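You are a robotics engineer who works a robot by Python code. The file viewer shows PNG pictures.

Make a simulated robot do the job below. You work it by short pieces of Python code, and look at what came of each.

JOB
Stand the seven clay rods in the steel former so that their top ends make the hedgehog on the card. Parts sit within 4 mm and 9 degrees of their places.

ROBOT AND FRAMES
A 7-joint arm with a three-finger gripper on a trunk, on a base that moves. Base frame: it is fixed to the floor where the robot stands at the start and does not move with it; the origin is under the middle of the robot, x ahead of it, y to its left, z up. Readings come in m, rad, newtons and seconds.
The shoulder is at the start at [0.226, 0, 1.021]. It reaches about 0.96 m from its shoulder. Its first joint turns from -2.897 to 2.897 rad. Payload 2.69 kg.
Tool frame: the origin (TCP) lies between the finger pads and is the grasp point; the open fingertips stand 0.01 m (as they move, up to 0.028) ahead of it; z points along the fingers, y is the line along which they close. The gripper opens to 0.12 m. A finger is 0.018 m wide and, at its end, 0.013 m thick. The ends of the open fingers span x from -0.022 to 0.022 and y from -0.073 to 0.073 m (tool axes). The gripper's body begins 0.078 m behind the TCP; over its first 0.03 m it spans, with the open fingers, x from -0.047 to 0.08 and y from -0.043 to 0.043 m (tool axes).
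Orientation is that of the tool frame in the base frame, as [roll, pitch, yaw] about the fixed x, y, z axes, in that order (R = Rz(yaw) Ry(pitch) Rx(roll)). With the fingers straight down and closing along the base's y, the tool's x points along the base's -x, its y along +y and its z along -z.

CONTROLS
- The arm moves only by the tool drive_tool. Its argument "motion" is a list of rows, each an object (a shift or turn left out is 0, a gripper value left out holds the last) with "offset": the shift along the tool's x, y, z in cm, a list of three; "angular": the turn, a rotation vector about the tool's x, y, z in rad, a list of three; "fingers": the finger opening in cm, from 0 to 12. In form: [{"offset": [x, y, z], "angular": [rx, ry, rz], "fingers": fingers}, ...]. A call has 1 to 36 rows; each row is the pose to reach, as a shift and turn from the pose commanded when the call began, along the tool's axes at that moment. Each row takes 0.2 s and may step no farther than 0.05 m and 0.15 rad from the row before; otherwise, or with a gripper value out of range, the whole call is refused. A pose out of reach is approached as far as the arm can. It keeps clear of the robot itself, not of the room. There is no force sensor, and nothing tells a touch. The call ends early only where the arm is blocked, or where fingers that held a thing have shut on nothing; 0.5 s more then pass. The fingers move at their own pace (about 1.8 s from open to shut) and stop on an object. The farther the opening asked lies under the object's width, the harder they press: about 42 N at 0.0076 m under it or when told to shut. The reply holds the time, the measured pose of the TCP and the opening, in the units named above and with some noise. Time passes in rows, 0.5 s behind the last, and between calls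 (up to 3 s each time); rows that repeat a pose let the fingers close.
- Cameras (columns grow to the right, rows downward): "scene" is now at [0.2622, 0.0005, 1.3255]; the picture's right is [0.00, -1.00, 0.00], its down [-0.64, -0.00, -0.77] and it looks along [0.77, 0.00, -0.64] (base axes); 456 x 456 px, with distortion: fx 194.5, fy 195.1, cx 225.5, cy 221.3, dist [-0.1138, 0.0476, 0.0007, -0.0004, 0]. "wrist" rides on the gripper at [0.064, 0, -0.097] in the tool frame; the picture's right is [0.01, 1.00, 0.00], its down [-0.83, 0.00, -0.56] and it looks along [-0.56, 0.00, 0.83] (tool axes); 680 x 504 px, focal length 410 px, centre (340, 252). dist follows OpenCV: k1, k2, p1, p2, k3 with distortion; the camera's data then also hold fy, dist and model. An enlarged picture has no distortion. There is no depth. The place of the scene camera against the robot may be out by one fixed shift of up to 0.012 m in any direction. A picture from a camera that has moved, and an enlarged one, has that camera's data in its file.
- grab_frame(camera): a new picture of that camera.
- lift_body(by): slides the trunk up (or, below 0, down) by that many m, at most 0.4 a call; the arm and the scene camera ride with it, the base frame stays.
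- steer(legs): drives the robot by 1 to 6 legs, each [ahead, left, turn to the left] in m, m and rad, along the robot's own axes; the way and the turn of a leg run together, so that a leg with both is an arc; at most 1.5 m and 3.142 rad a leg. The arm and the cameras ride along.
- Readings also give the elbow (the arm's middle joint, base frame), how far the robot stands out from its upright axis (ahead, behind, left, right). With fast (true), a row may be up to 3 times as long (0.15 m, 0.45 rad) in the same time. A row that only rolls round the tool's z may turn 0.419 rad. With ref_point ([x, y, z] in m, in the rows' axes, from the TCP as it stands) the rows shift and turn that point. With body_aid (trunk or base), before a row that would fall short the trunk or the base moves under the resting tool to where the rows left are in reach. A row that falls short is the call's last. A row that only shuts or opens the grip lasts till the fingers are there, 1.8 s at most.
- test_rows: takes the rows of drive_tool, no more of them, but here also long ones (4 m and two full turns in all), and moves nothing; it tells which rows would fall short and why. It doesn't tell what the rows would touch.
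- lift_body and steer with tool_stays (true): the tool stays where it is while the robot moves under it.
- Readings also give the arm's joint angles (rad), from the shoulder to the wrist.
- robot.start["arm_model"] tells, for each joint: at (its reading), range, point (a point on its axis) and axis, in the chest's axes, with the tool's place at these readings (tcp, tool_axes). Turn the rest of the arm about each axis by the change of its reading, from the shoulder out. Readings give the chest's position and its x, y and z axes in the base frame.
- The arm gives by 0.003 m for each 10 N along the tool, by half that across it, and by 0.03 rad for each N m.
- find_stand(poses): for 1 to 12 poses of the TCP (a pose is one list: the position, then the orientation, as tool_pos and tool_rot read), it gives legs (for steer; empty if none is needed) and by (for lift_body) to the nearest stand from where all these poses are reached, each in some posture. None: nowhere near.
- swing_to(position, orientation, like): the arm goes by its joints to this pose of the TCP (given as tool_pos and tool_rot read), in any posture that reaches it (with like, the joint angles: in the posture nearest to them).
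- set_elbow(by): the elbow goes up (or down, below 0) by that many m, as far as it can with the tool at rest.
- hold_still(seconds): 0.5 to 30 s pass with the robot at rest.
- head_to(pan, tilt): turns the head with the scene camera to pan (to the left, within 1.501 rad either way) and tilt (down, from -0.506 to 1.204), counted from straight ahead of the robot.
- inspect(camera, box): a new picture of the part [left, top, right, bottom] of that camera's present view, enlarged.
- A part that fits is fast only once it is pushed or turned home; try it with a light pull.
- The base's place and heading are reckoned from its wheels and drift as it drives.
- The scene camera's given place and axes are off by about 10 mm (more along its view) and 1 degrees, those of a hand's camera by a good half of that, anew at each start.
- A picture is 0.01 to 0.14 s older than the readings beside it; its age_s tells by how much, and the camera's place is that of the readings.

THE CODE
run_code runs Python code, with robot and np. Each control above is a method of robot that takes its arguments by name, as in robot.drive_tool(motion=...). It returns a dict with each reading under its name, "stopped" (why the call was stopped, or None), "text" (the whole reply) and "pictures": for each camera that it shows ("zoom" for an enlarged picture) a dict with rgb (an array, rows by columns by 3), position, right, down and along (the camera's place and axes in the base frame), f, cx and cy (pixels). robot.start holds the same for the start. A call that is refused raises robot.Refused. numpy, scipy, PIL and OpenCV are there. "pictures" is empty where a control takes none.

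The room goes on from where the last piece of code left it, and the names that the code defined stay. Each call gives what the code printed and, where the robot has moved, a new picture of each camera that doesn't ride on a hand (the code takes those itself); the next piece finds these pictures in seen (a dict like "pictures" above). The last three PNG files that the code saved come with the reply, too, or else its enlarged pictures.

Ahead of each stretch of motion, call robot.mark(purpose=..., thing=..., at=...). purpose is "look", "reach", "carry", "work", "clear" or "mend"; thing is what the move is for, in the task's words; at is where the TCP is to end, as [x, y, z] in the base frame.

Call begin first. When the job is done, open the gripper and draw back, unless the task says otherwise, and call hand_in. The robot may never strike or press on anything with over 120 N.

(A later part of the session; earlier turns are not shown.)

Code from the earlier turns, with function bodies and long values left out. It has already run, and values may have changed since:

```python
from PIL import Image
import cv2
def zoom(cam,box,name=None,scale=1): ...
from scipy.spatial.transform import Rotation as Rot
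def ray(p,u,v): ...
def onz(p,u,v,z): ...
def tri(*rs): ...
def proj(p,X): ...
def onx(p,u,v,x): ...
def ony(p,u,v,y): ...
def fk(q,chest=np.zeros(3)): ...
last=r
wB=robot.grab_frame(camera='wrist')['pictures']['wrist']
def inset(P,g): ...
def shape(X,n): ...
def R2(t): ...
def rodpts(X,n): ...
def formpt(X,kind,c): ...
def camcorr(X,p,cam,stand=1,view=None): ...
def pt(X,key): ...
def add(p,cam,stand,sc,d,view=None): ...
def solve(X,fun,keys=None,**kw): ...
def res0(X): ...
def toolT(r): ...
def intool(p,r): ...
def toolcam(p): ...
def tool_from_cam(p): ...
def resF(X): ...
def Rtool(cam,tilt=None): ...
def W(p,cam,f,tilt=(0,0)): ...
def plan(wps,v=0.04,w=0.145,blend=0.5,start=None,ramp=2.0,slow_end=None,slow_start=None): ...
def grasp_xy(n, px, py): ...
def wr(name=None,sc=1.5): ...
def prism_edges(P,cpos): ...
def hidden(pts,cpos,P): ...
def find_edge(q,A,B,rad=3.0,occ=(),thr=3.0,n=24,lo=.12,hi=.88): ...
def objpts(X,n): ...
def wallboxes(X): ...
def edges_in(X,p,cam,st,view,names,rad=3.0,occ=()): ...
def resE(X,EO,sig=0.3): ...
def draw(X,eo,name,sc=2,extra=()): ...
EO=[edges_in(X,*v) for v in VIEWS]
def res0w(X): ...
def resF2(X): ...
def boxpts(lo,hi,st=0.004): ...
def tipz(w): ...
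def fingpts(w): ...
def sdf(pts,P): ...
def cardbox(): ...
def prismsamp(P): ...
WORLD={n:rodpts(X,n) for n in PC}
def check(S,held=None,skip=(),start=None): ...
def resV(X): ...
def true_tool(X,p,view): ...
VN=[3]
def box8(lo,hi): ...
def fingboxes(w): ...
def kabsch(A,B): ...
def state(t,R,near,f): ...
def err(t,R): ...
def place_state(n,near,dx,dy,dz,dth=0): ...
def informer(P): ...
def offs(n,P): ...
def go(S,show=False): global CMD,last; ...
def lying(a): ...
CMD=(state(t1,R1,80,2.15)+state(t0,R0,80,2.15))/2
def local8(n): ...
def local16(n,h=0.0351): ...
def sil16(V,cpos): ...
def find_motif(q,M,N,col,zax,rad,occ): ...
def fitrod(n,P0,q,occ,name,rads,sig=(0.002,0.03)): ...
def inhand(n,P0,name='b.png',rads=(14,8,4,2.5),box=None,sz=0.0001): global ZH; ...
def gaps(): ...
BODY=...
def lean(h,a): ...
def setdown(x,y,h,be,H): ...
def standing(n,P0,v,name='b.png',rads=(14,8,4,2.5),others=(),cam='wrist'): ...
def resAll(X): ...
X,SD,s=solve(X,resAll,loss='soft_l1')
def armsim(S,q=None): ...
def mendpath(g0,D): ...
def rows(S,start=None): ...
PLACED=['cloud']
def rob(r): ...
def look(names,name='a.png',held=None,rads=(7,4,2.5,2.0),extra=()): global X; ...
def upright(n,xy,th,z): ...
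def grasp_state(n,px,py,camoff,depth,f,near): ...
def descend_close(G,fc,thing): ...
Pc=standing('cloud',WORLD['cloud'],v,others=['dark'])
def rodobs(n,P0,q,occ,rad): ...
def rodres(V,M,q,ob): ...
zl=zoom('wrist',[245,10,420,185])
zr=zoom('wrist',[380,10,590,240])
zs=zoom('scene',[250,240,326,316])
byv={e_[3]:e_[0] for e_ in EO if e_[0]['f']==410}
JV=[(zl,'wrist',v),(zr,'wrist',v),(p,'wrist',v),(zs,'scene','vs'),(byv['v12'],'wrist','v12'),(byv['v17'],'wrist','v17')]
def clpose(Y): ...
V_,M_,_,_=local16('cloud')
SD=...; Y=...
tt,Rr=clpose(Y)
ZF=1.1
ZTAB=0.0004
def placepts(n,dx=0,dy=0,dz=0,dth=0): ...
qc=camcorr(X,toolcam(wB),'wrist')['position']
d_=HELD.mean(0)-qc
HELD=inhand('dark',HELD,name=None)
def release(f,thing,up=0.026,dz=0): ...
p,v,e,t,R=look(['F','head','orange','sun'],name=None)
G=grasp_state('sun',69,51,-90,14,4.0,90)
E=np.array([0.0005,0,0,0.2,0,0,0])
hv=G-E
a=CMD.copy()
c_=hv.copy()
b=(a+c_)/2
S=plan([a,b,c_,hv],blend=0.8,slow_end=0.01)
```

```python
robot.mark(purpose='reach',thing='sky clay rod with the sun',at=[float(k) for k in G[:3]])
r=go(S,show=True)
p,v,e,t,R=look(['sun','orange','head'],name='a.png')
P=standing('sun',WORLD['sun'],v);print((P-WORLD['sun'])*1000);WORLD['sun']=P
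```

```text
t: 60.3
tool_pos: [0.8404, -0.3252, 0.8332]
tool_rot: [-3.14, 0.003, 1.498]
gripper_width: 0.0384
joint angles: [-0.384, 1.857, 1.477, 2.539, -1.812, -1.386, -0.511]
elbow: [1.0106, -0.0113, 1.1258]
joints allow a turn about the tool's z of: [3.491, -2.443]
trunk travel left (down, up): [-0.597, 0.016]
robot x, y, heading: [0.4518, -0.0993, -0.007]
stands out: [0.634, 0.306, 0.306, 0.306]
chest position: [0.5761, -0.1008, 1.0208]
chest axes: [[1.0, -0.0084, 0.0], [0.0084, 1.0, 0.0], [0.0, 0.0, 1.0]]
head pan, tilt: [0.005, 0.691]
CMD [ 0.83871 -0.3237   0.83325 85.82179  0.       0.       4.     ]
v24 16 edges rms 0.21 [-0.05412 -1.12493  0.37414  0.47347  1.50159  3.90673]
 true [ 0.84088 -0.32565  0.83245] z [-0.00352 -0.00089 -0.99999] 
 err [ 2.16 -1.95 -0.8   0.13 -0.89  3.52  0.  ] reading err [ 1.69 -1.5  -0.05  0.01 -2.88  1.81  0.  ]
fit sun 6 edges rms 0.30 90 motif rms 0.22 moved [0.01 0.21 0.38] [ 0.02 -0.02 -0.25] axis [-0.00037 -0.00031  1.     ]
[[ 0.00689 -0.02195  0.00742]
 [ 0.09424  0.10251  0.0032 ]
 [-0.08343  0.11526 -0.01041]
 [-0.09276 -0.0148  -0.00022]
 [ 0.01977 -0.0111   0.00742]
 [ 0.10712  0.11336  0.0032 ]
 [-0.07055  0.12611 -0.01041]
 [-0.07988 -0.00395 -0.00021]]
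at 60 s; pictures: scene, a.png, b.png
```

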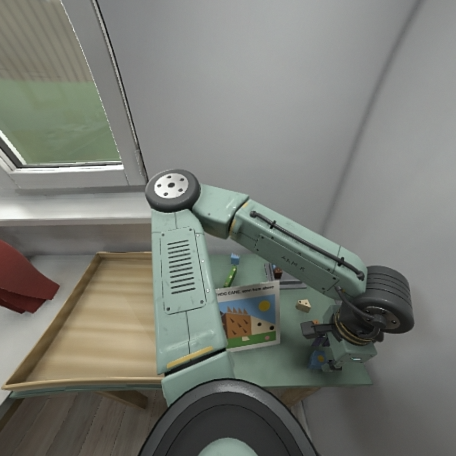

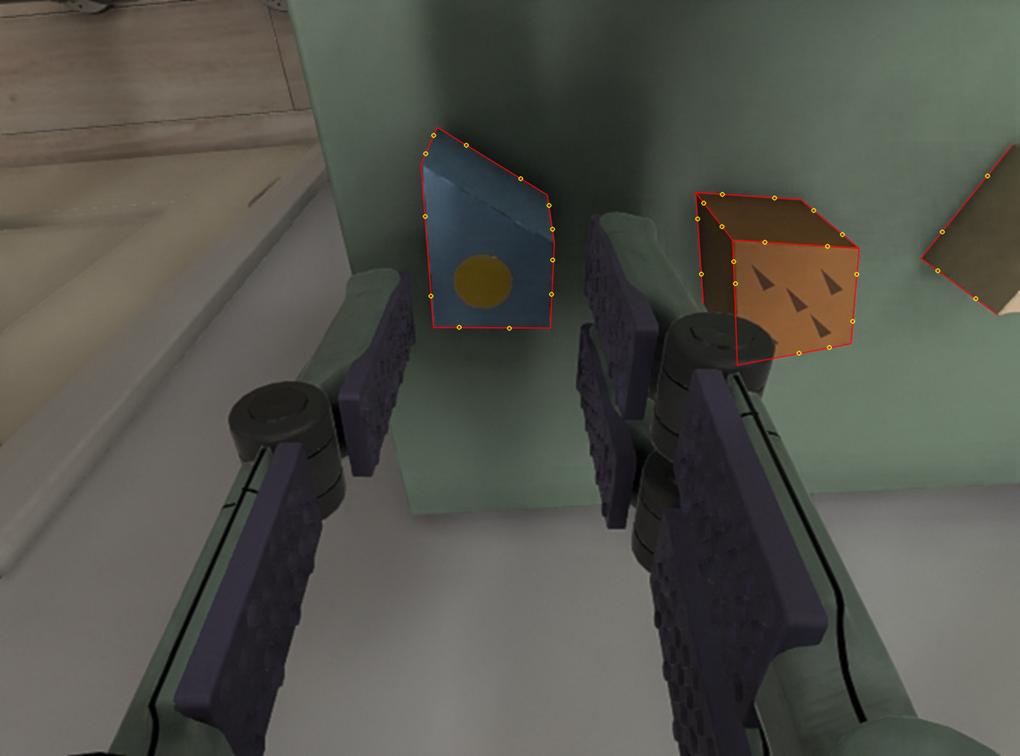

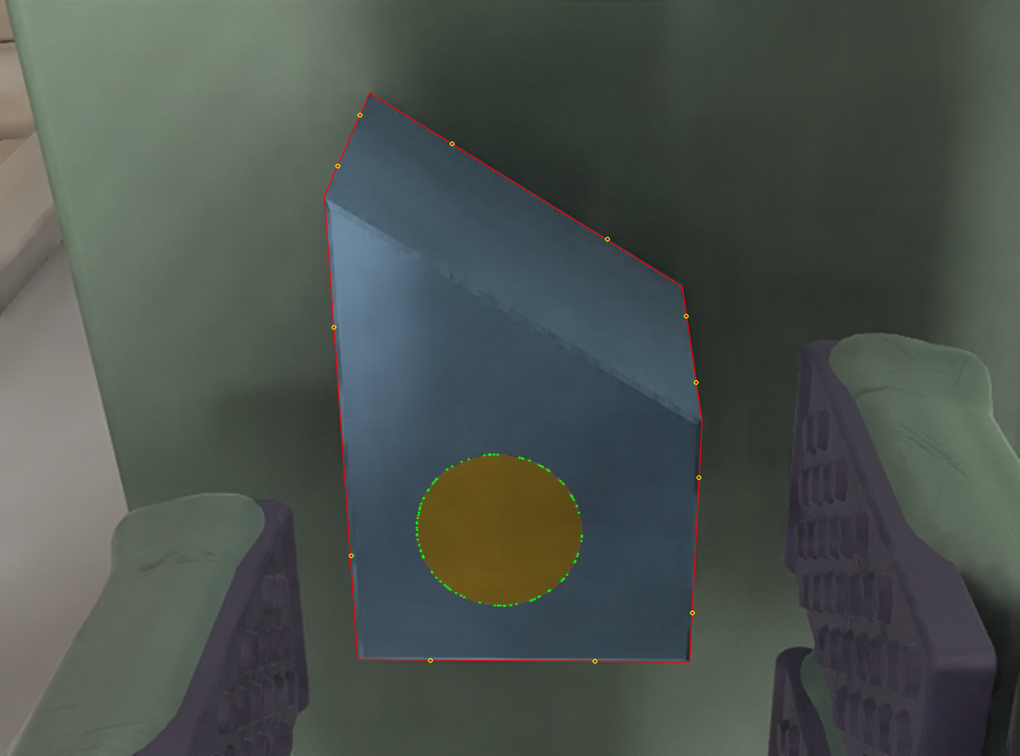

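```python
E=err(t,R)*[.8,.8,.8,1,.5,.5,0]
G=grasp_state('sun',69,51,-90,14,4.0,90)-E
tr=robot.test_rows(motion=rows([G]))['text'];print(tr);assert tr.startswith('every')
r=descend_close(G,2.1,'sky clay rod with the sun')
p,v,e,t,R=look(['orange','head'],name=None,extra=[WORLD['sun']])
HELD=inhand('sun',(WORLD['sun']-t)@R)
```

```text
every row is in reach
{'t': 62.6, 'tool_pos': [0.8378, -0.3224, 0.8098], 'tool_rot': [3.137, 0.0, 1.496], 'gripper_width': 0.0296, 'joint angles': [-0.367, 1.836, 1.555, 2.562, -1.726, -1.361, -0.546], 'elbow': [1.0107, -0.0143, 1.1162]}
CMD [ 0.83746 -0.32208  0.8089  85.63568  0.00044 -0.00176  2.1    ]
v25 11 edges rms 0.11 [-0.11263  0.47657 -0.6714   0.95324  1.14855  3.65931]
 true [ 0.83809 -0.32309  0.80964] z [ 0.00353 -0.00039 -0.99999] 
 err [ 0.63 -1.01  0.74  0.22 -0.84 -1.77  0.  ] reading err [ 0.34 -0.32  0.9   0.08 -0.79 -2.82  0.  ]
fit sun 6 edges rms 0.44 90 motif rms 0.26 moved [ 0.85 -1.17 -0.59] [0.03 0.14 0.15] axis [-0.00286  0.00374 -0.99999]
[[9.84, 14.68, 15.03], [27.64, -14.72, 14.86], [-12.63, -14.89, 14.98], [-12.75, 14.59, 15.09], [9.94, 14.55, 49.85], [27.74, -14.85, 49.69], [-12.53, -15.02, 49.8], [-12.65, 14.46, 49.91]]
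at 63 s; pictures: scene, b.png
```

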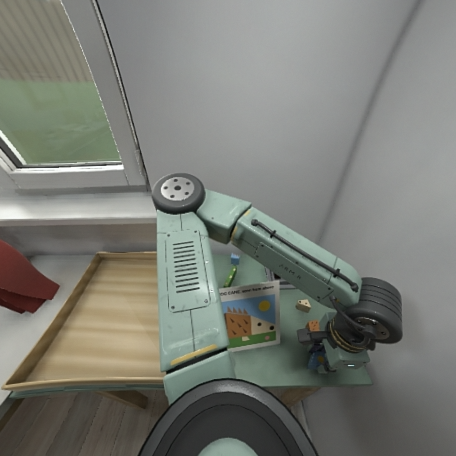

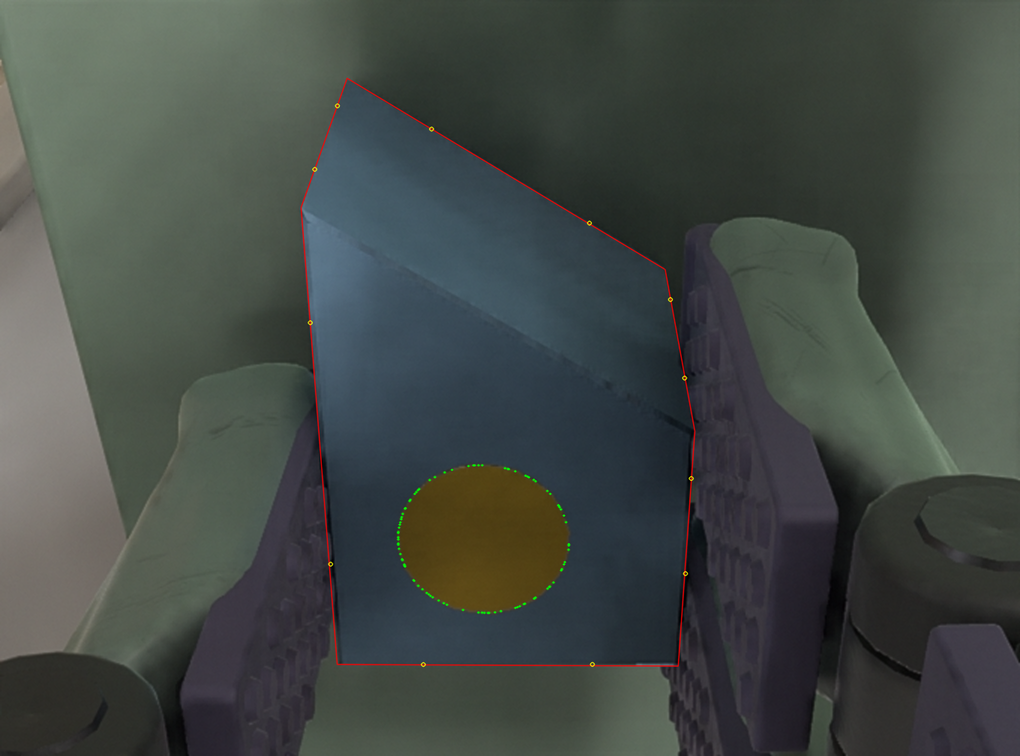

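```python
def check(S,held=None,skip=(),start=None,w=None):
    S=np.r_[[CMD if start is None else start],S];S=np.concatenate([np.linspace(a,b,4) for a,b in zip(S[:-1],S[1:])])
    ob={n:[P] for n,P in WORLD.items() if n not in skip};ob['card']=[cardbox()];ob['former']=[B+[0,0,0.001] for B in wallboxes(X)]
    o={}
    def put(k,v,i):
        if k not in o or v<o[k][0]:o[k]=(v,i//4)
    for i,s_ in enumerate(S):
        R=Rtool(s_[3],s_[4:6]);G={'hand':np.r_[BODY,fingpts(w or s_[6]/100)]}
        if held is not None:G['rod']=prismsamp(held)
        for g,P in G.items():
            P=P@R.T+s_[:3]
            for n,L in ob.items():put(g+'-'+n,min(sdf(P,Q).min() for Q in L),i)
            put(g+'-back',(1.2132-0.0107*(P[:,1]-0.124)-P[:,0]).min(),i);put(g+'-right',(P[:,1]+0.44).min(),i)
    o={k:(round(float(v)*1000,1),i) for k,(v,i) in o.items() if v<0.03};print(o)
    return min(v for k,(v,i) in o.items() if k!='rod-table')
E=np.array([0.001,-0.0004,-0.0003,0.3,-0.001,0.002,0])
hv=place_state('sun',180,-2.5,-2.5,23)-E
a=CMD.copy();a[2]+=0.047;a[3]+=3;a[0]+=0.004;a[1]-=0.003
c_=hv.copy();c_[2]+=0.016;c_[0]-=0.006
b=(a+c_)/2;b[2]=a[2]+0.008;b[1]-=0.005
S=plan([a,b,c_,hv],blend=0.6,slow_start=0.025,slow_end=0.008)
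m=check(S,HELD,skip=['sun'],w=0.0295);tr=robot.test_rows(motion=rows(S))['text'];print(len(S),tr)
assert m>4 and tr.startswith('every')
robot.mark(purpose='carry',thing='sky clay rod with the sun',at=[float(k) for k in place_state('sun',180,0,0,0)[:3]])
r=go(S)
HELD=inhand('sun',HELD,name=None)
p,v,e,t,R=look(['F'],held=HELD)
offs('sun',HELD@R.T+t)
```

```text
{'hand-dark': (14.1, 16), 'hand-orange': (21.6, 2), 'hand-cloud': (13.9, 16), 'hand-table': (21.5, 0), 'hand-former': (27.2, 17), 'rod-dark': (26.7, 12), 'rod-orange': (12.9, 4), 'rod-head': (16.4, 11), 'rod-cloud': (27.1, 15), 'rod-plate': (24.6, 17), 'rod-table': (-0.4, 0), 'rod-former': (5.5, 17)}
18 every row is in reach
{'t': 66.5, 'tool_pos': [1.1151, -0.322, 0.8408], 'tool_rot': [3.133, 0.008, -3.125], 'gripper_width': 0.0296, 'joint angles': [-0.464, 1.861, 1.649, 1.84, -1.824, -1.428, -1.368], 'elbow': [1.0013, 0.0185, 1.1189]}
CMD [  1.11352  -0.32232   0.8408  180.56812   0.00479  -0.0048    2.1    ]
fit sun 6 edges rms 0.53 90 motif rms 0.28 moved [ 0.32  0.01 -0.61] [ 0.07 -0.06  0.05] axis [-0.00187  0.00494 -0.99999]
[[9.86, 14.7, 15.05], [27.69, -14.69, 14.87], [-12.58, -14.89, 14.95], [-12.73, 14.59, 15.09], [9.93, 14.53, 49.87], [27.75, -14.86, 49.7], [-12.52, -15.06, 49.77], [-12.66, 14.42, 49.92]]
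v26 2 edges rms 0.02 [-0.60777 -0.26141 -0.04432 -0.07344  0.17015  3.03457]
 true [ 1.11376 -0.32308  0.84051] z [ 0.00695  0.00519 -0.99996] 
 err [ 0.24 -0.77 -0.29  0.39  0.4  -2.15  0.  ] reading err [ 1.58  0.32 -0.    0.38  3.94 -3.05  0.  ]
sun offset from nominal: top [[-2.17, -3.25, 22.97], [-2.15, -3.23, 22.87], [-2.19, -3.23, 23.08], [-2.19, -3.25, 23.08]] 
   bottom [[-2.17, -3.07, 22.97], [-2.16, -3.05, 22.87], [-2.19, -3.05, 23.08], [-2.19, -3.07, 23.08]]
at 67 s; pictures: scene, a.png
```

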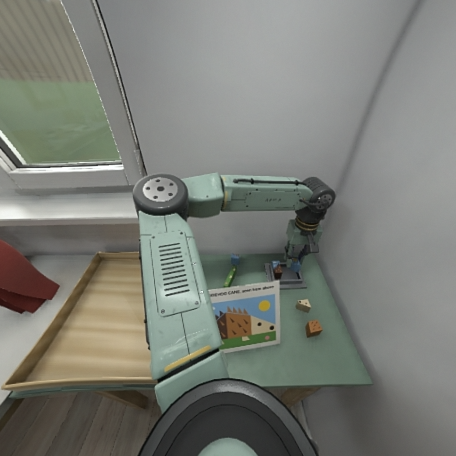

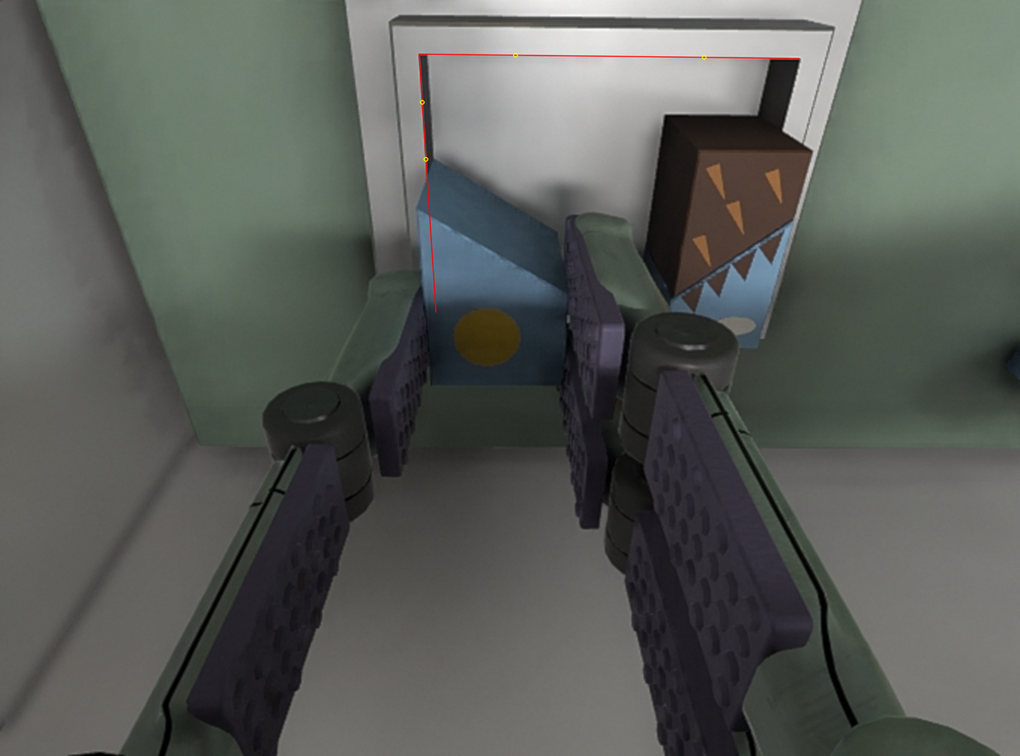

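```python
def former_edges(q,rad,occ):
    P=objpts(X,'F');L=[];E=[(i,(i+1)%4) for i in range(4)]
    for i in range(4):
        e=P[(i+1)%4]-P[i];nin=np.array([-e[1],e[0],0])/np.linalg.norm(e)
        if nin@(q['position']-P[i])>0.02:E.append((i+4,(i+1)%4+4))
    for i,j in E:
        for lo,hi in [(.02,.2),(.2,.4),(.4,.6),(.6,.8),(.8,.98)]:
            m=find_edge(q,P[i],P[j],rad,occ+(wallboxes(X) if i>3 else []),n=14,lo=lo,hi=hi,thr=2)
            if m is not None:L.append(('F',i,j,m))
    return L
def look2(held=None,name='a.png',free=(),rads=(7,4,2.5),extra=()):
    global p,v,t,R,X
    p=robot.grab_frame(camera='wrist')['pictures']['wrist']
    VN[0]+=1;v='v%d'%VN[0];X[v]=np.array([0.0,-0.0005,0.0003,0,0,0.003])
    U=proj(camcorr(X,p,'wrist',1,v),np.concatenate([objpts(X,'F')]+[WORLD[k] for k in PLACED]))
    z=zoom('wrist',[int(a) for a in np.r_[np.maximum(U.min(0)-12,0),np.minimum(U.max(0)+12,[680,504])]])
    Y=dict(X);P0={n:kabsch(local8(n),WORLD[n]) for n in PLACED};LM={n:local16(n) for n in PLACED}
    for n in PLACED:Y['d'+n]=np.zeros(3)
    def pose(Y,n):d=Y['d'+n];return P0[n][0]+[d[0],d[1],0],Rot.from_rotvec([0,0,d[2]]).as_matrix()@P0[n][1]
    def P8(Y,n):a,b=pose(Y,n);return local8(n)@b.T+a
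    for rad in rads:
        q=camcorr(Y,z,'wrist',1,v);t,R=true_tool(Y,p,v);occ=[B@R.T+t for B in fingboxes(last['gripper_width'])]+([held@R.T+t] if held is not None else [])+list(extra)
        eo=(z,'wrist',1,v,former_edges(q,min(rad,5),occ+[P8(Y,n) for n in PLACED]))
        OB={n:rodobs(n,P8(Y,n),q,occ+wallboxes(X)+[P8(Y,m) for m in PLACED if m!=n],rad) for n in PLACED}
        for n in PLACED:   # drop seams with neighbours
            a,b=pose(Y,n);V=LM[n][0]@b.T+a;oth=[P8(Y,m) for m in PLACED if m!=n]+([held@R.T+t] if held is not None else [])
            OB[n]=([l for l in OB[n][0] if not any(sdf(((V[l[0]]+V[l[1]])/2)[None],O)[0]<0.002 for O in oth)],)+OB[n][1:]
        c=max(1,rad/1.5 if rad>3 else 1)
        def rj(Y):
            q=camcorr(Y,z,'wrist',1,v);o=[resE(Y,[eo],0.35)] if eo[4] else []
            for n in PLACED:
                a,b=pose(Y,n);o.append(rodres(LM[n][0]@b.T+a,LM[n][1]@b.T+a,q,OB[n]))
            return np.r_[rob(np.concatenate(o)/c)*c,Y[v][:3]/0.001,(Y[v][3:]-[0,0,0.003])/0.002,np.concatenate([Y['d'+n]/(np.array([.001,.001,.03]) if n in free else np.array([.0001,.0001,.003])) for n in PLACED])]
        Y,SD,s=solve(Y,rj,keys=[v]+['d'+n for n in PLACED])
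    X[v]=Y[v];t,R=true_tool(X,p,v)
    print(v,len(eo[4]),'rim segs rms %.2f'%(np.sqrt(np.mean(resE(X,[eo],1)**2)) if eo[4] else -1),{n:(len(o[0]),len(o[1])) for n,o in OB.items()},np.round(X[v]*1000,2),'sd',np.round(SD[v]*1000,2))
    print(' err',np.round(err(t,R)*[1000,1000,1000,1,1000,1000,1],2),'reading err',np.round(err(*toolT(last))*[1000,1000,1000,1,1000,1000,1],2))
    for n in PLACED:
        WORLD[n]=P8(Y,n);print('  ',n,'at',summ(n,WORLD[n]),'changed',np.round(Y['d'+n]*1000,2))
    if name:
        q=camcorr(X,z,'wrist',1,v);sc=2;im=cv2.resize(z['rgb'],None,fx=sc,fy=sc,interpolation=cv2.INTER_CUBIC);I=lambda u:tuple(int(round((a*sc-.5)*16)) for a in u);U=proj(q,objpts(X,'F'))
        for _,i,j,m in eo[4]:
            cv2.line(im,I(m[0]),I(m[1]),(255,0,0),1,cv2.LINE_AA,4)
        for n in PLACED:
            a,b=pose(Y,n)
            for i,j,m in OB[n][0]:cv2.line(im,I(m[0]),I(m[1]),(255,255,0),1,cv2.LINE_AA,4)
            if len(OB[n][1]):
                for u in proj(q,LM[n][1][OB[n][1]]@b.T+a):cv2.circle(im,I(u),16,(0,255,0),-1,cv2.LINE_AA,4)
        Image.fromarray(im).resize((1020,756),Image.LANCZOS).save(name)
def summ(n,P):
    A,B=informer(placepts(n)),informer(P);tt,Rr=kabsch(A,B)
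    return np.round((B-A).mean(0),2).tolist(),np.round(np.degrees(Rot.from_matrix(Rr).as_rotvec()),2).tolist()
look2(HELD);offs('sun',HELD@R.T+t)
```

```text
v27 8 rim segs rms 0.17 {'cloud': (1, 63), 'dark': (5, 90)} [-0.68 -0.44 -0.63  0.9  -0.78  3.43] sd [0.19 0.21 0.11 1.3  1.24 0.61]
 err [ 0.26 -0.82 -0.81  0.42  1.38 -3.1   0.  ] reading err [ 1.58  0.32 -0.    0.38  3.94 -3.05  0.  ]
   cloud at ([-0.52, 0.54, 0.0], [0.01, 0.05, -0.26]) changed [-0.06 -0.07 -0.68]
   dark at ([-0.58, 0.65, 0.0], [-0.04, -0.01, 0.04]) changed [ 0.03 -0.12  0.25]
sun offset from nominal: top [[-2.12, -3.22, 22.44], [-2.1, -3.19, 22.3], [-2.15, -3.19, 22.55], [-2.15, -3.22, 22.58]] 
   bottom [[-2.16, -3.01, 22.45], [-2.14, -2.97, 22.3], [-2.19, -2.97, 22.55], [-2.19, -3.01, 22.58]]
at 67 s; pictures: a.png
```

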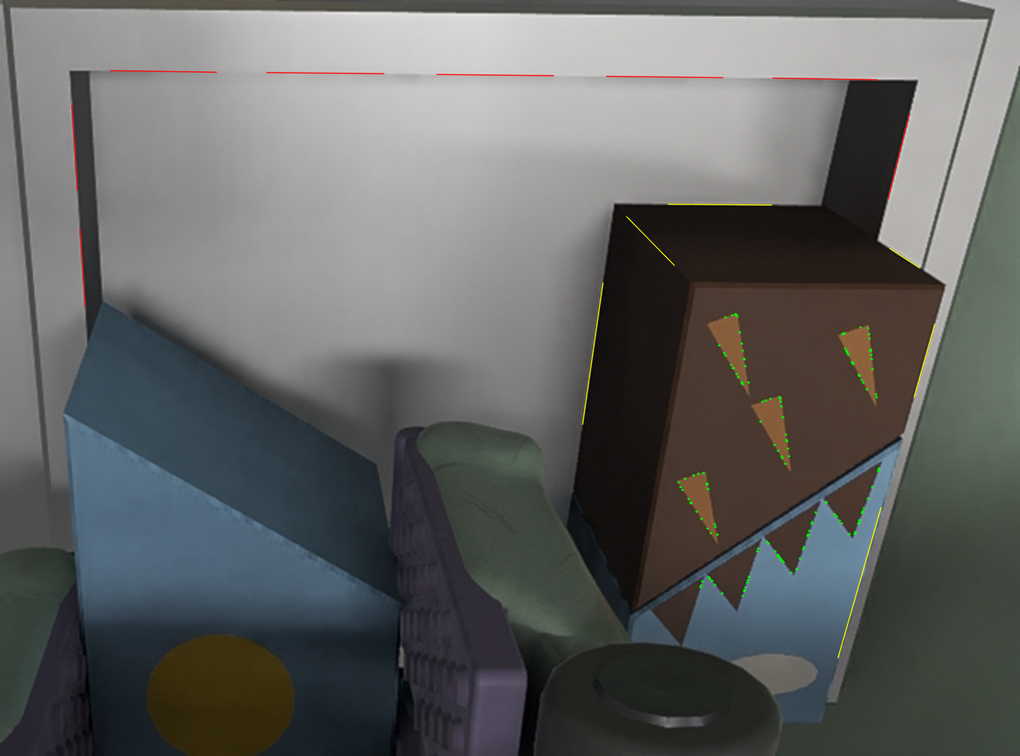

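```python
E=err(t,R)
def ps(n,near,dx,dy,dz,k=0.6):
    # tilt is only weakly measured: take out a part of it
    g=place_state(n,near,dx,dy,dz);cur=state(t,R,near,CMD[6]);tl=cur[4:6]+k*(g[4:6]-cur[4:6])
    c=HELD.mean(0);g[:3]+=Rtool(g[3],g[4:6])@c-Rtool(g[3],tl)@c;g[4:6]=tl
    return g-err(t,R)
S=plan([ps('sun',180,-1.2,-1.5,13),ps('sun',180,0.5,0.7,2.0),ps('sun',180,0.55,0.85,0.1)],v=0.007,blend=0.25,slow_end=0.002)
r=go(S)
HELD=inhand('sun',HELD,name=None)
look2(HELD);offs('sun',HELD@R.T+t)
```

```text
{'t': 68.0, 'tool_pos': [1.1184, -0.3258, 0.819], 'tool_rot': [3.139, 0.003, -3.13], 'gripper_width': 0.0296, 'joint angles': [-0.449, 1.822, 1.681, 1.826, -1.787, -1.407, -1.361], 'elbow': [1.0064, 0.0161, 1.1068]}
CMD [  1.11761  -0.32495   0.81842 180.49608   0.00407  -0.00114   2.1    ]
fit sun 6 edges rms 0.58 90 motif rms 0.24 moved [ 0.27  0.01 -0.64] [ 0.   -0.12  0.04] axis [ 0.00026  0.00495 -0.99999]
[[9.84, 14.71, 15.06], [27.69, -14.67, 14.92], [-12.58, -14.9, 14.91], [-12.75, 14.58, 15.06], [9.83, 14.53, 49.89], [27.68, -14.84, 49.75], [-12.59, -15.07, 49.74], [-12.75, 14.41, 49.88]]
v28 8 rim segs rms 0.12 {'cloud': (3, 71), 'dark': (5, 90)} [-1.01 -0.58 -1.19  1.94  0.21  3.12] sd [0.15 0.17 0.09 1.18 1.13 0.6 ]
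 err [ 0.23 -0.77 -0.6   0.2  -1.2  -0.5   0.  ] reading err [ 0.79 -0.85  0.58  0.17 -1.44 -1.83  0.  ]
   cloud at ([-0.44, 0.5, 0.0], [0.01, 0.05, -0.27]) changed [-0.04 -0.08 -0.02]
   dark at ([-0.51, 0.64, 0.0], [-0.04, -0.01, 0.03]) changed [-0.01 -0.07 -0.16]
sun offset from nominal: top [[0.5, 0.81, 0.28], [0.42, 0.68, 0.3], [0.6, 0.68, 0.38], [0.6, 0.81, 0.32]] 
   bottom [[0.57, 0.88, 0.28], [0.49, 0.75, 0.3], [0.68, 0.75, 0.38], [0.68, 0.88, 0.32]]
at 68 s; pictures: scene, a.png
```

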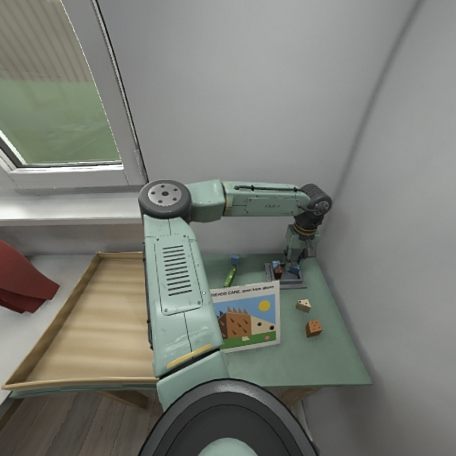

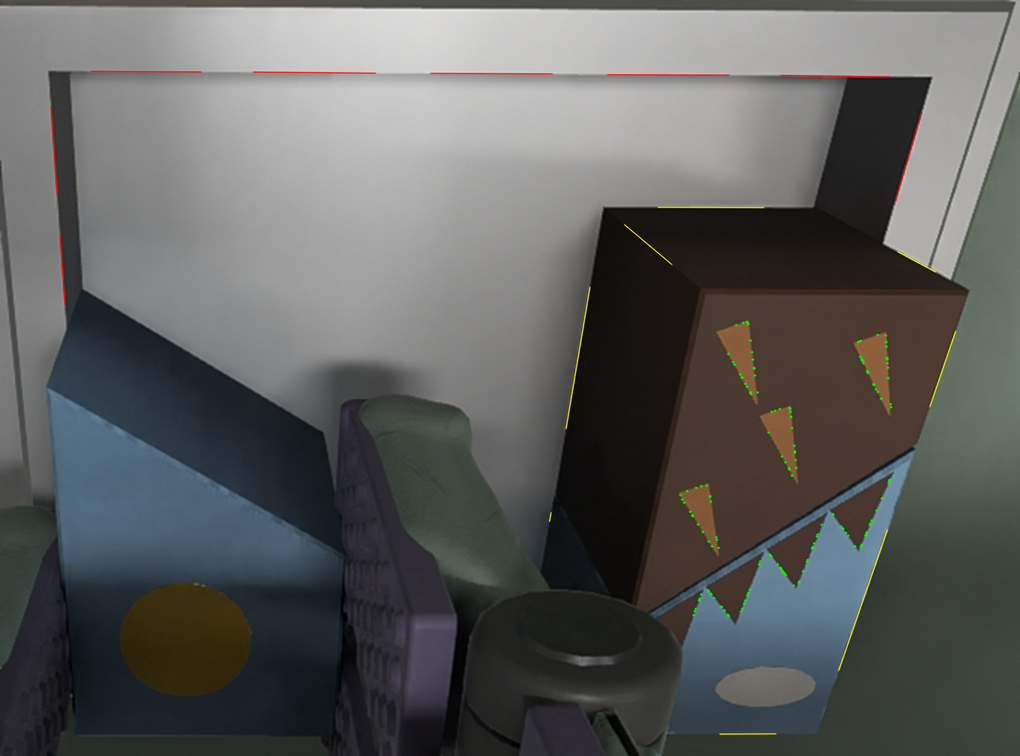

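```python
r=release(3.8,'sky clay rod with the sun')
PLACED.append('sun');WORLD['sun']=placepts('sun',0.55,0.6)
look2(free=['sun'],name='c.png')
G=grasp_state('head',69,22.5,-90,14.3,4.0,0);print(G)
E=np.array([0.001,-0.0007,-0.0003,0.2,0,0.002,0]);hv=G-E;hv[2]+=0.025
a=CMD.copy();a[:3]+=[-0.006,0,0.006];a[3]-=12
c_=hv.copy();c_[2]+=0.012;c_[0]+=0.003;c_[3]+=5
S=plan([a,c_,hv],blend=0.6,slow_end=0.01);m=check(np.r_[S,[G]])
tr=robot.test_rows(motion=rows(np.r_[S,[G]]))['text'];print(len(S),tr)
assert m>4 and tr.startswith('every') and np.abs(summ('sun',WORLD['sun'])[0]).max()<1.2
robot.mark(purpose='reach',thing='head clay rod',at=[float(k) for k in G[:3]])
r=go(S)
p,v,e,t,R=look(['orange','head'],name='a.png')
P=standing('head',WORLD['head'],v,name=None);print((P-WORLD['head'])[:4]*1000);WORLD['head']=P
```

```text
{'t': 69.4, 'tool_pos': [1.118, -0.3252, 0.8444], 'tool_rot': [3.141, 0.003, -3.132], 'gripper_width': 0.0376, 'joint angles': [-0.456, 1.857, 1.644, 1.817, -1.831, -1.435, -1.351], 'elbow': [1.005, 0.0131, 1.1177]}
CMD [  1.11761  -0.32495   0.84442 180.49608   0.00407  -0.00114   3.8    ]
v29 8 rim segs rms 0.11 {'cloud': (0, 89), 'dark': (5, 90), 'sun': (6, 90)} [-1.23 -0.09 -0.72  0.74  0.91  2.3 ] sd [0.17 0.18 0.09 1.09 1.08 0.6 ]
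 err [ 0.14 -1.43 -0.61  0.15 -2.18 -0.79  0.  ] reading err [ 0.39 -0.25 -0.02  0.05 -3.45 -1.86  0.  ]
   cloud at ([-0.43, 0.5, 0.0], [0.01, 0.05, -0.26]) changed [ 0.   -0.01  0.05]
   dark at ([-0.49, 0.64, 0.0], [-0.04, -0.01, 0.03]) changed [-0.   -0.02 -0.07]
   sun at ([0.43, 0.61, 0.0], [0.0, -0.0, -0.17]) changed [ 0.01  0.12 -3.03]
[ 0.98023 -0.32409  0.80795  6.63323  0.       0.       4.     ]
{'hand-dark': (14.4, 0), 'hand-orange': (28.9, 23), 'hand-head': (4.7, 24), 'hand-cloud': (14.4, 0), 'hand-sun': (14.1, 0), 'hand-table': (21.0, 24)}
24 every row is in reach
{'t': 74.5, 'tool_pos': [0.9809, -0.3229, 0.833], 'tool_rot': [3.14, -0.004, 0.116], 'gripper_width': 0.0403, 'joint angles': [-0.511, 1.676, 1.475, 2.239, -1.707, -1.58, 1.283], 'elbow': [1.0062, 0.0401, 1.0608]}
CMD [ 0.97923 -0.32339  0.83325  6.43323  0.      -0.002    4.     ]
v30 14 edges rms 0.27 [-0.24595 -0.99181  0.53482 -0.1995  -1.09885  4.15482]
 true [ 0.97984 -0.32315  0.8333 ] z [ 0.00554 -0.00184 -0.99998] 
 err [ 0.61  0.24  0.04  0.35 -1.84 -3.54  0.  ] reading err [ 1.67  0.49 -0.25  0.21 -1.12 -2.16  0.  ]
fit head 6 edges rms 0.33 90 motif rms 0.36 moved [0.21 0.06 0.21] [-0.08 -0.3  -0.14] axis [-0.00529  0.00132  0.99999]
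[[-0.00392  0.04863  0.07245]
 [ 0.0688   0.05694  0.01609]
 [ 0.06648  0.07806 -0.02779]
 [-0.011    0.11322 -0.06179]]
at 75 s; pictures: scene, c.png, a.png
```

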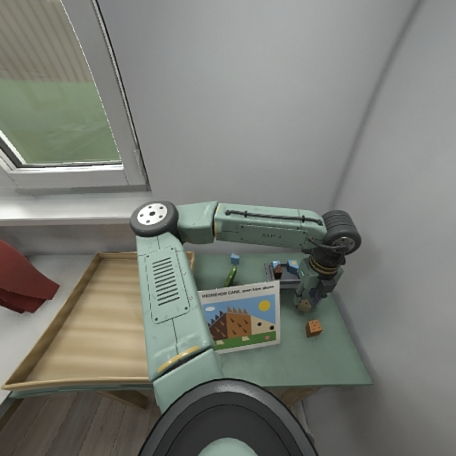

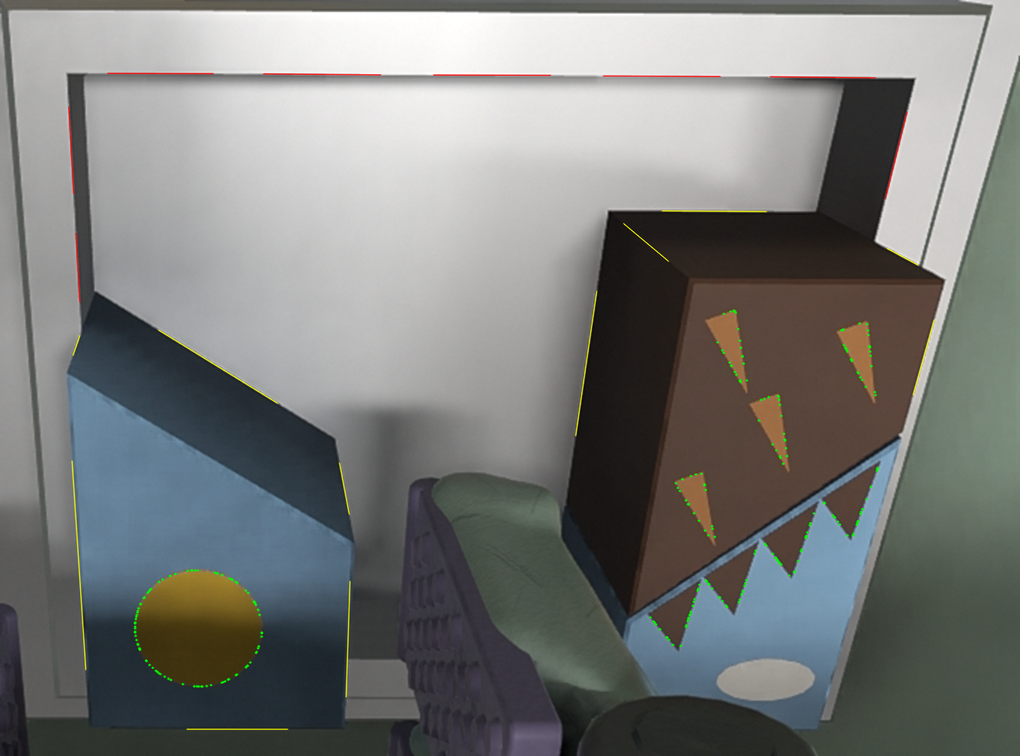

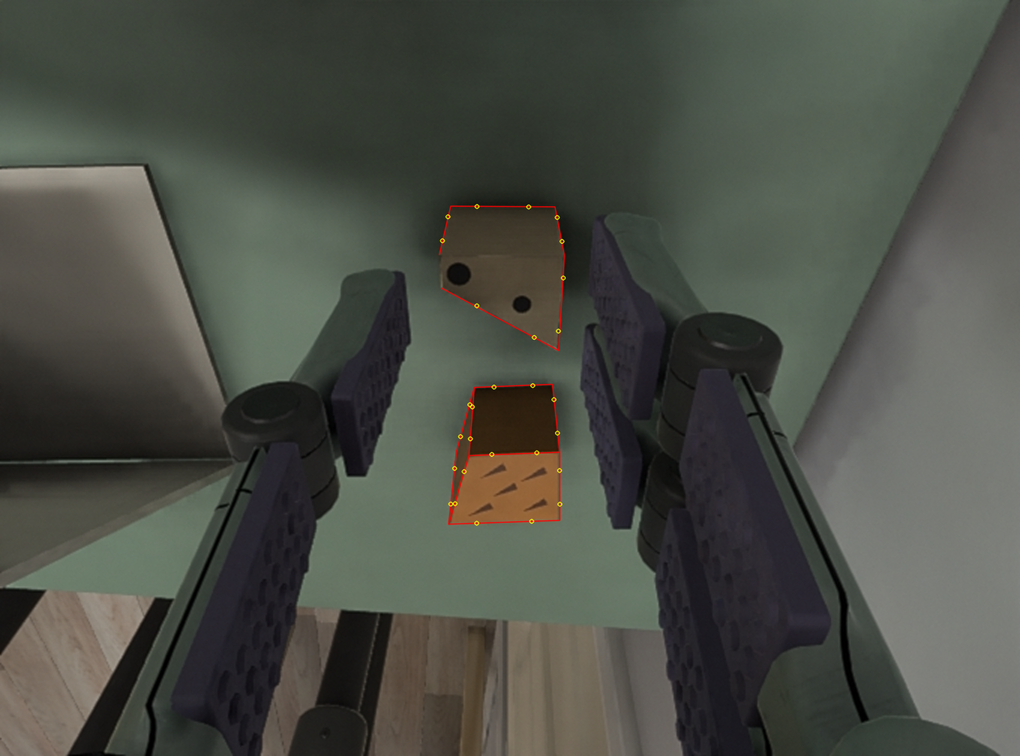

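```python
E=err(t,R)*[1,1,1,1,.6,.6,0]
G=grasp_state('head',69,22.3,-90,14.3,4.0,0)-E
r=descend_close(G,2.1,'head clay rod')
p,v,e,t,R=look(['orange','head'],name=None)
HELD=inhand('head',(WORLD['head']-t)@R)
```

```text
{'t': 77.0, 'tool_pos': [0.9812, -0.3241, 0.8081], 'tool_rot': [3.141, 0.006, 0.109], 'gripper_width': 0.0297, 'joint angles': [-0.504, 1.637, 1.534, 2.234, -1.651, -1.557, 1.295], 'elbow': [1.0065, 0.0372, 1.0461]}
CMD [ 0.97993 -0.32426  0.80791  6.14495  0.00111  0.00213  2.1    ]
v31 15 edges rms 0.57 [ 0.09941 -0.08617  0.51758  0.17885 -2.08872  7.82676]
 true [ 0.98135 -0.32458  0.80759] z [-0.00271 -0.00007 -1.     ] 
 err [ 1.42 -0.32 -0.32  0.37 -1.17  0.59  0.  ] reading err [ 1.27  0.16  0.19  0.1  -2.35  3.77  0.  ]
fit head 3 edges rms 0.37 90 motif rms 0.39 moved [ 0.16  0.53 -0.26] [0.03 0.17 0.33] axis [-0.0107  -0.00162 -0.99994]
[[7.13, 14.65, 12.83], [7.31, -14.83, 12.87], [-1.28, -14.89, 12.97], [-19.14, 14.48, 13.11], [7.5, 14.7, 47.65], [7.68, -14.78, 47.7], [-0.91, -14.83, 47.79], [-18.77, 14.54, 47.93]]
at 77 s; pictures: scene, b.png
```

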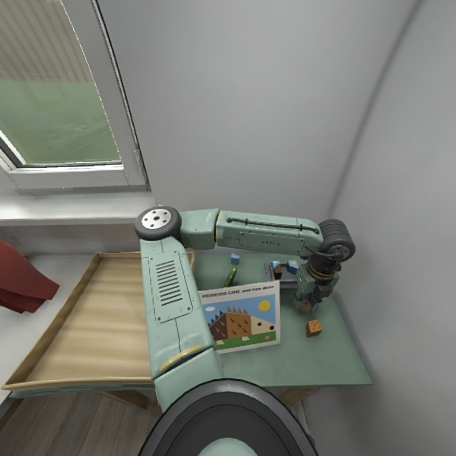

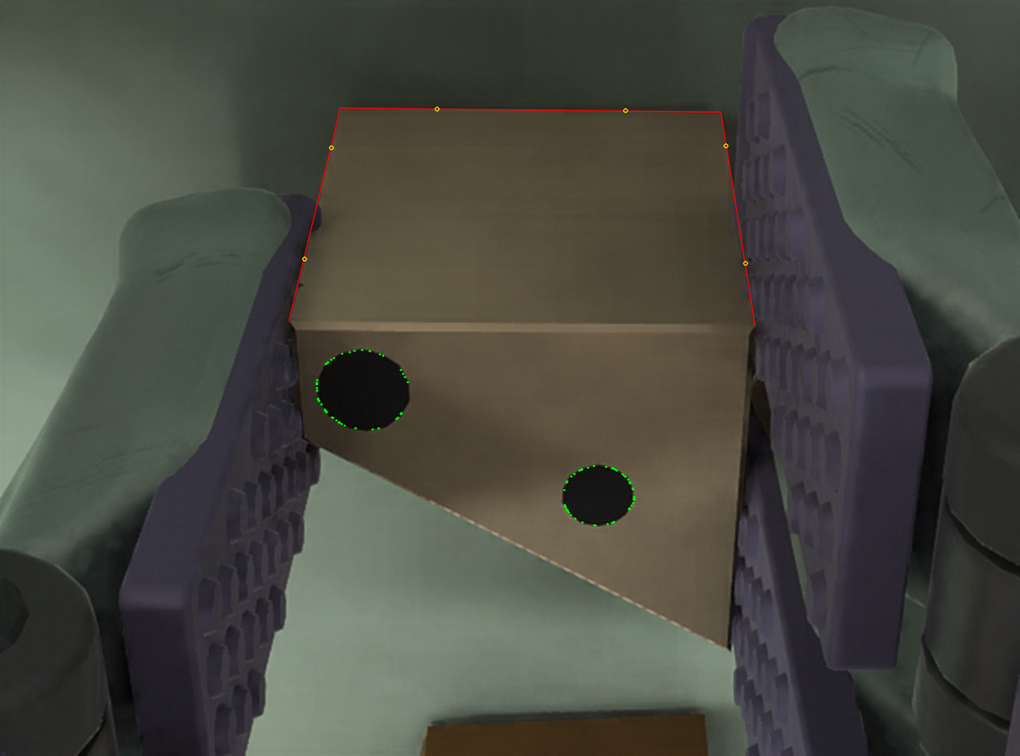

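```python
E=np.array([0.0004,-0.0008,-0.0006,0.3,0,0,0])
hv=place_state('head',180,-2.5,-4,23.5)-E;hv[4:6]=[0.002,0]
a=CMD.copy();a[2]+=0.03;a[3]+=12;a[0]+=0.006
c_=hv.copy();c_[2]+=0.007;c_[0]-=0.012;c_[3]-=8
b=(a+c_)/2;b[2]=c_[2]+0.002;b[0]+=0.012
S=plan([a,b,c_,hv],blend=0.6,slow_start=0.02,slow_end=0.008)
m=check(S,HELD,skip=['head'],w=0.0295);tr=robot.test_rows(motion=rows(S))['text'];print(len(S),tr)
assert m>4 and tr.startswith('every')
robot.mark(purpose='carry',thing='head clay rod',at=[float(k) for k in place_state('head',180,0,0,0)[:3]])
r=go(S)
HELD=inhand('head',HELD)
look2(HELD);offs('head',HELD@R.T+t)
```

```text
{'hand-dark': (12.9, 22), 'hand-orange': (29.6, 0), 'hand-cloud': (17.5, 23), 'hand-sun': (9.0, 23), 'hand-table': (20.4, 0), 'hand-card': (26.6, 13), 'hand-former': (26.1, 23), 'rod-dark': (24.7, 19), 'rod-cloud': (28.2, 23), 'rod-sun': (7.0, 23), 'rod-plate': (25.3, 23), 'rod-table': (0.6, 0), 'rod-former': (6.2, 23)}
24 every row is in reach
{'t': 82.2, 'tool_pos': [1.084, -0.3225, 0.8396], 'tool_rot': [3.137, 0.004, -3.127], 'gripper_width': 0.0297, 'joint angles': [-0.489, 1.864, 1.632, 1.936, -1.82, -1.417, -1.443], 'elbow': [0.9967, 0.0281, 1.1209]}
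CMD [  1.08296  -0.32214   0.83953 180.68817   0.002     0.        2.1    ]
fit head 4 edges rms 0.89 90 motif rms 0.42 moved [ 0.12  0.03 -0.23] [-0.12  0.   -0.07] axis [-0.01077 -0.00369 -0.99994]
[[7.15, 14.63, 12.8], [7.3, -14.85, 12.9], [-1.29, -14.89, 13.0], [-19.12, 14.5, 13.08], [7.52, 14.76, 47.62], [7.67, -14.72, 47.73], [-0.92, -14.77, 47.82], [-18.75, 14.62, 47.9]]
v32 8 rim segs rms 0.13 {'cloud': (0, 0), 'dark': (3, 28), 'sun': (3, 90)} [-0.58 -0.85  0.19 -1.31 -0.39  4.25] sd [0.21 0.27 0.14 1.52 1.44 0.83]
 err [ 0.64 -0.85 -1.27  0.35  4.13 -4.12  0.  ] reading err [ 1.04 -0.36  0.07  0.15  2.65 -3.93  0.  ]
   cloud at ([-0.43, 0.5, 0.0], [0.01, 0.05, -0.26]) changed [-0.  0.  0.]
   dark at ([-0.48, 0.61, 0.0], [-0.04, -0.01, -0.02]) changed [-0.03 -0.01 -0.89]
   sun at ([0.44, 0.55, 0.0], [0.0, -0.0, -0.14]) changed [-0.07 -0.01  0.6 ]
head offset from nominal: top [[-2.53, -3.88, 23.02], [-2.53, -3.81, 22.74], [-2.55, -3.81, 22.68], [-2.58, -3.88, 22.85]] 
   bottom [[-2.86, -4.11, 23.02], [-2.86, -4.04, 22.74], [-2.88, -4.05, 22.68], [-2.92, -4.11, 22.85]]
at 82 s; pictures: scene, b.png, a.png
```

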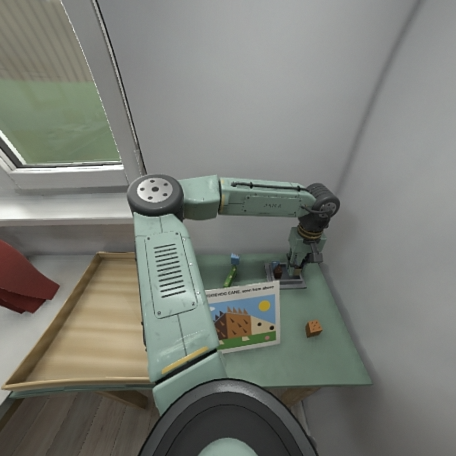

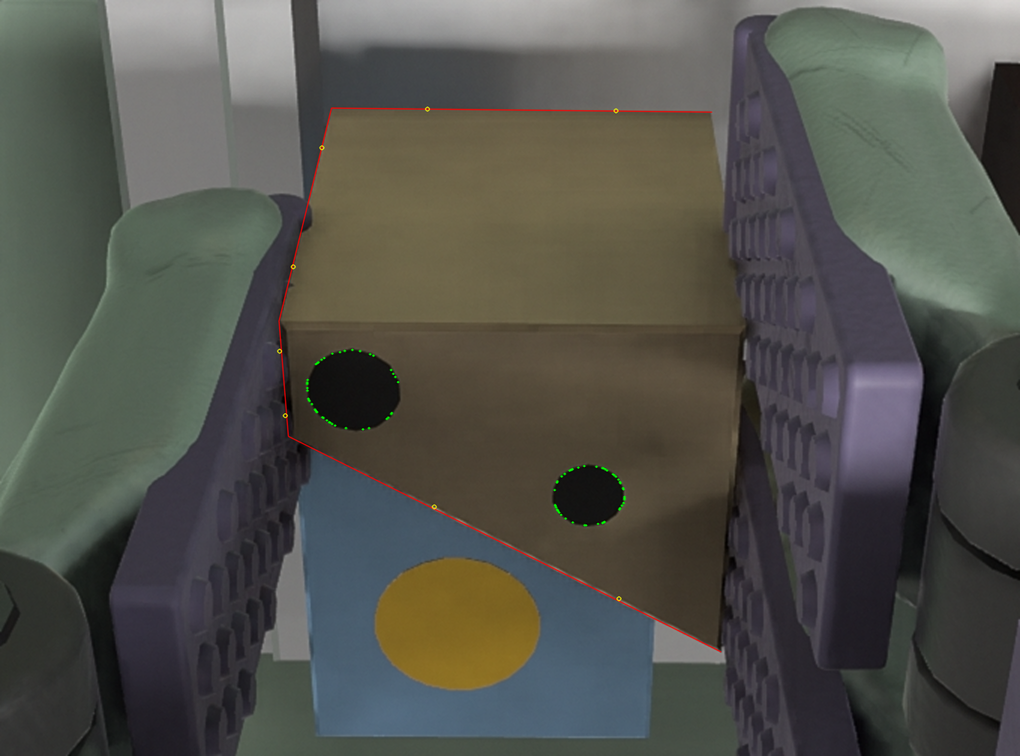

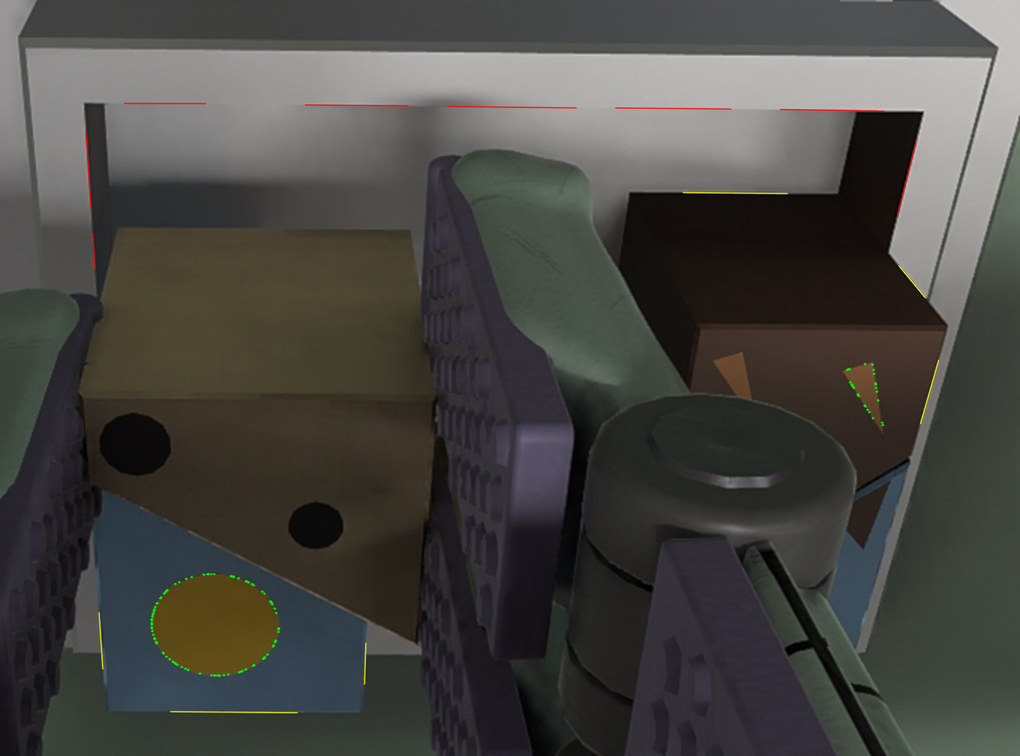

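```python
S=plan([ps('head',180,-1.8,-7.5,15),ps('head',180,-0.2,-8.2,2.5),ps('head',180,-0.1,-8.2,0.1)],v=0.008,blend=0.25,slow_end=0.003)
print(check(S+err(t,R),HELD,skip=['head','plate'],w=0.0295,start=CMD+err(t,R)))
r=go(S)
HELD=inhand('head',HELD,name=None)
look2(HELD);offs('head',HELD@R.T+t)
```

```text
{'hand-dark': (14.1, 0), 'hand-cloud': (17.4, 0), 'hand-sun': (0.4, 2), 'hand-table': (28.0, 5), 'hand-former': (2.0, 5), 'rod-dark': (27.1, 0), 'rod-cloud': (28.2, 0), 'rod-sun': (5.9, 0), 'rod-table': (8.3, 5), 'rod-former': (0.6, 5)}
0.4
{'t': 83.9, 'tool_pos': [1.079, -0.3237, 0.8176], 'tool_rot': [-3.137, 0.003, -3.128], 'gripper_width': 0.0297, 'joint angles': [-0.482, 1.841, 1.67, 1.957, -1.784, -1.375, -1.464], 'elbow': [1.0001, 0.0227, 1.1134]}
CMD [  1.07863  -0.32462   0.8168  180.56729  -0.00379  -0.00403   2.1    ]
fit head 3 edges rms 0.31 90 motif rms 0.42 moved [ 0.03  0.   -0.21] [ 0.01 -0.23  0.03] axis [-0.00671 -0.00357 -0.99997]
[[7.13, 14.63, 12.83], [7.29, -14.85, 12.94], [-1.3, -14.89, 12.99], [-19.14, 14.49, 13.01], [7.36, 14.76, 47.66], [7.53, -14.72, 47.76], [-1.06, -14.77, 47.82], [-18.91, 14.61, 47.83]]
v33 6 rim segs rms 0.15 {'cloud': (1, 31), 'dark': (3, 43), 'sun': (4, 90)} [-0.75  0.1  -0.62  0.86 -0.19  2.77] sd [0.17 0.23 0.15 1.41 1.41 0.84]
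 err [ 0.65 -0.88 -0.07  0.31 -2.3   1.62  0.  ] reading err [ 0.37  0.92  0.8   0.21 -0.76  0.96  0.  ]
   cloud at ([-0.45, 0.5, 0.0], [0.01, 0.05, -0.22]) changed [-0.01  0.02  0.79]
   dark at ([-0.48, 0.59, 0.0], [-0.04, -0.01, -0.07]) changed [-0.02  0.   -0.88]
   sun at ([0.43, 0.49, 0.0], [0.0, -0.0, -0.17]) changed [-0.05  0.01 -0.52]
head offset from nominal: top [[0.08, -8.19, 1.29], [0.08, -8.23, 1.37], [0.09, -8.23, 1.33], [0.11, -8.19, 1.18]] 
   bottom [[0.17, -8.35, 1.29], [0.17, -8.38, 1.37], [0.18, -8.38, 1.33], [0.2, -8.35, 1.18]]
at 84 s; pictures: scene, a.png
```

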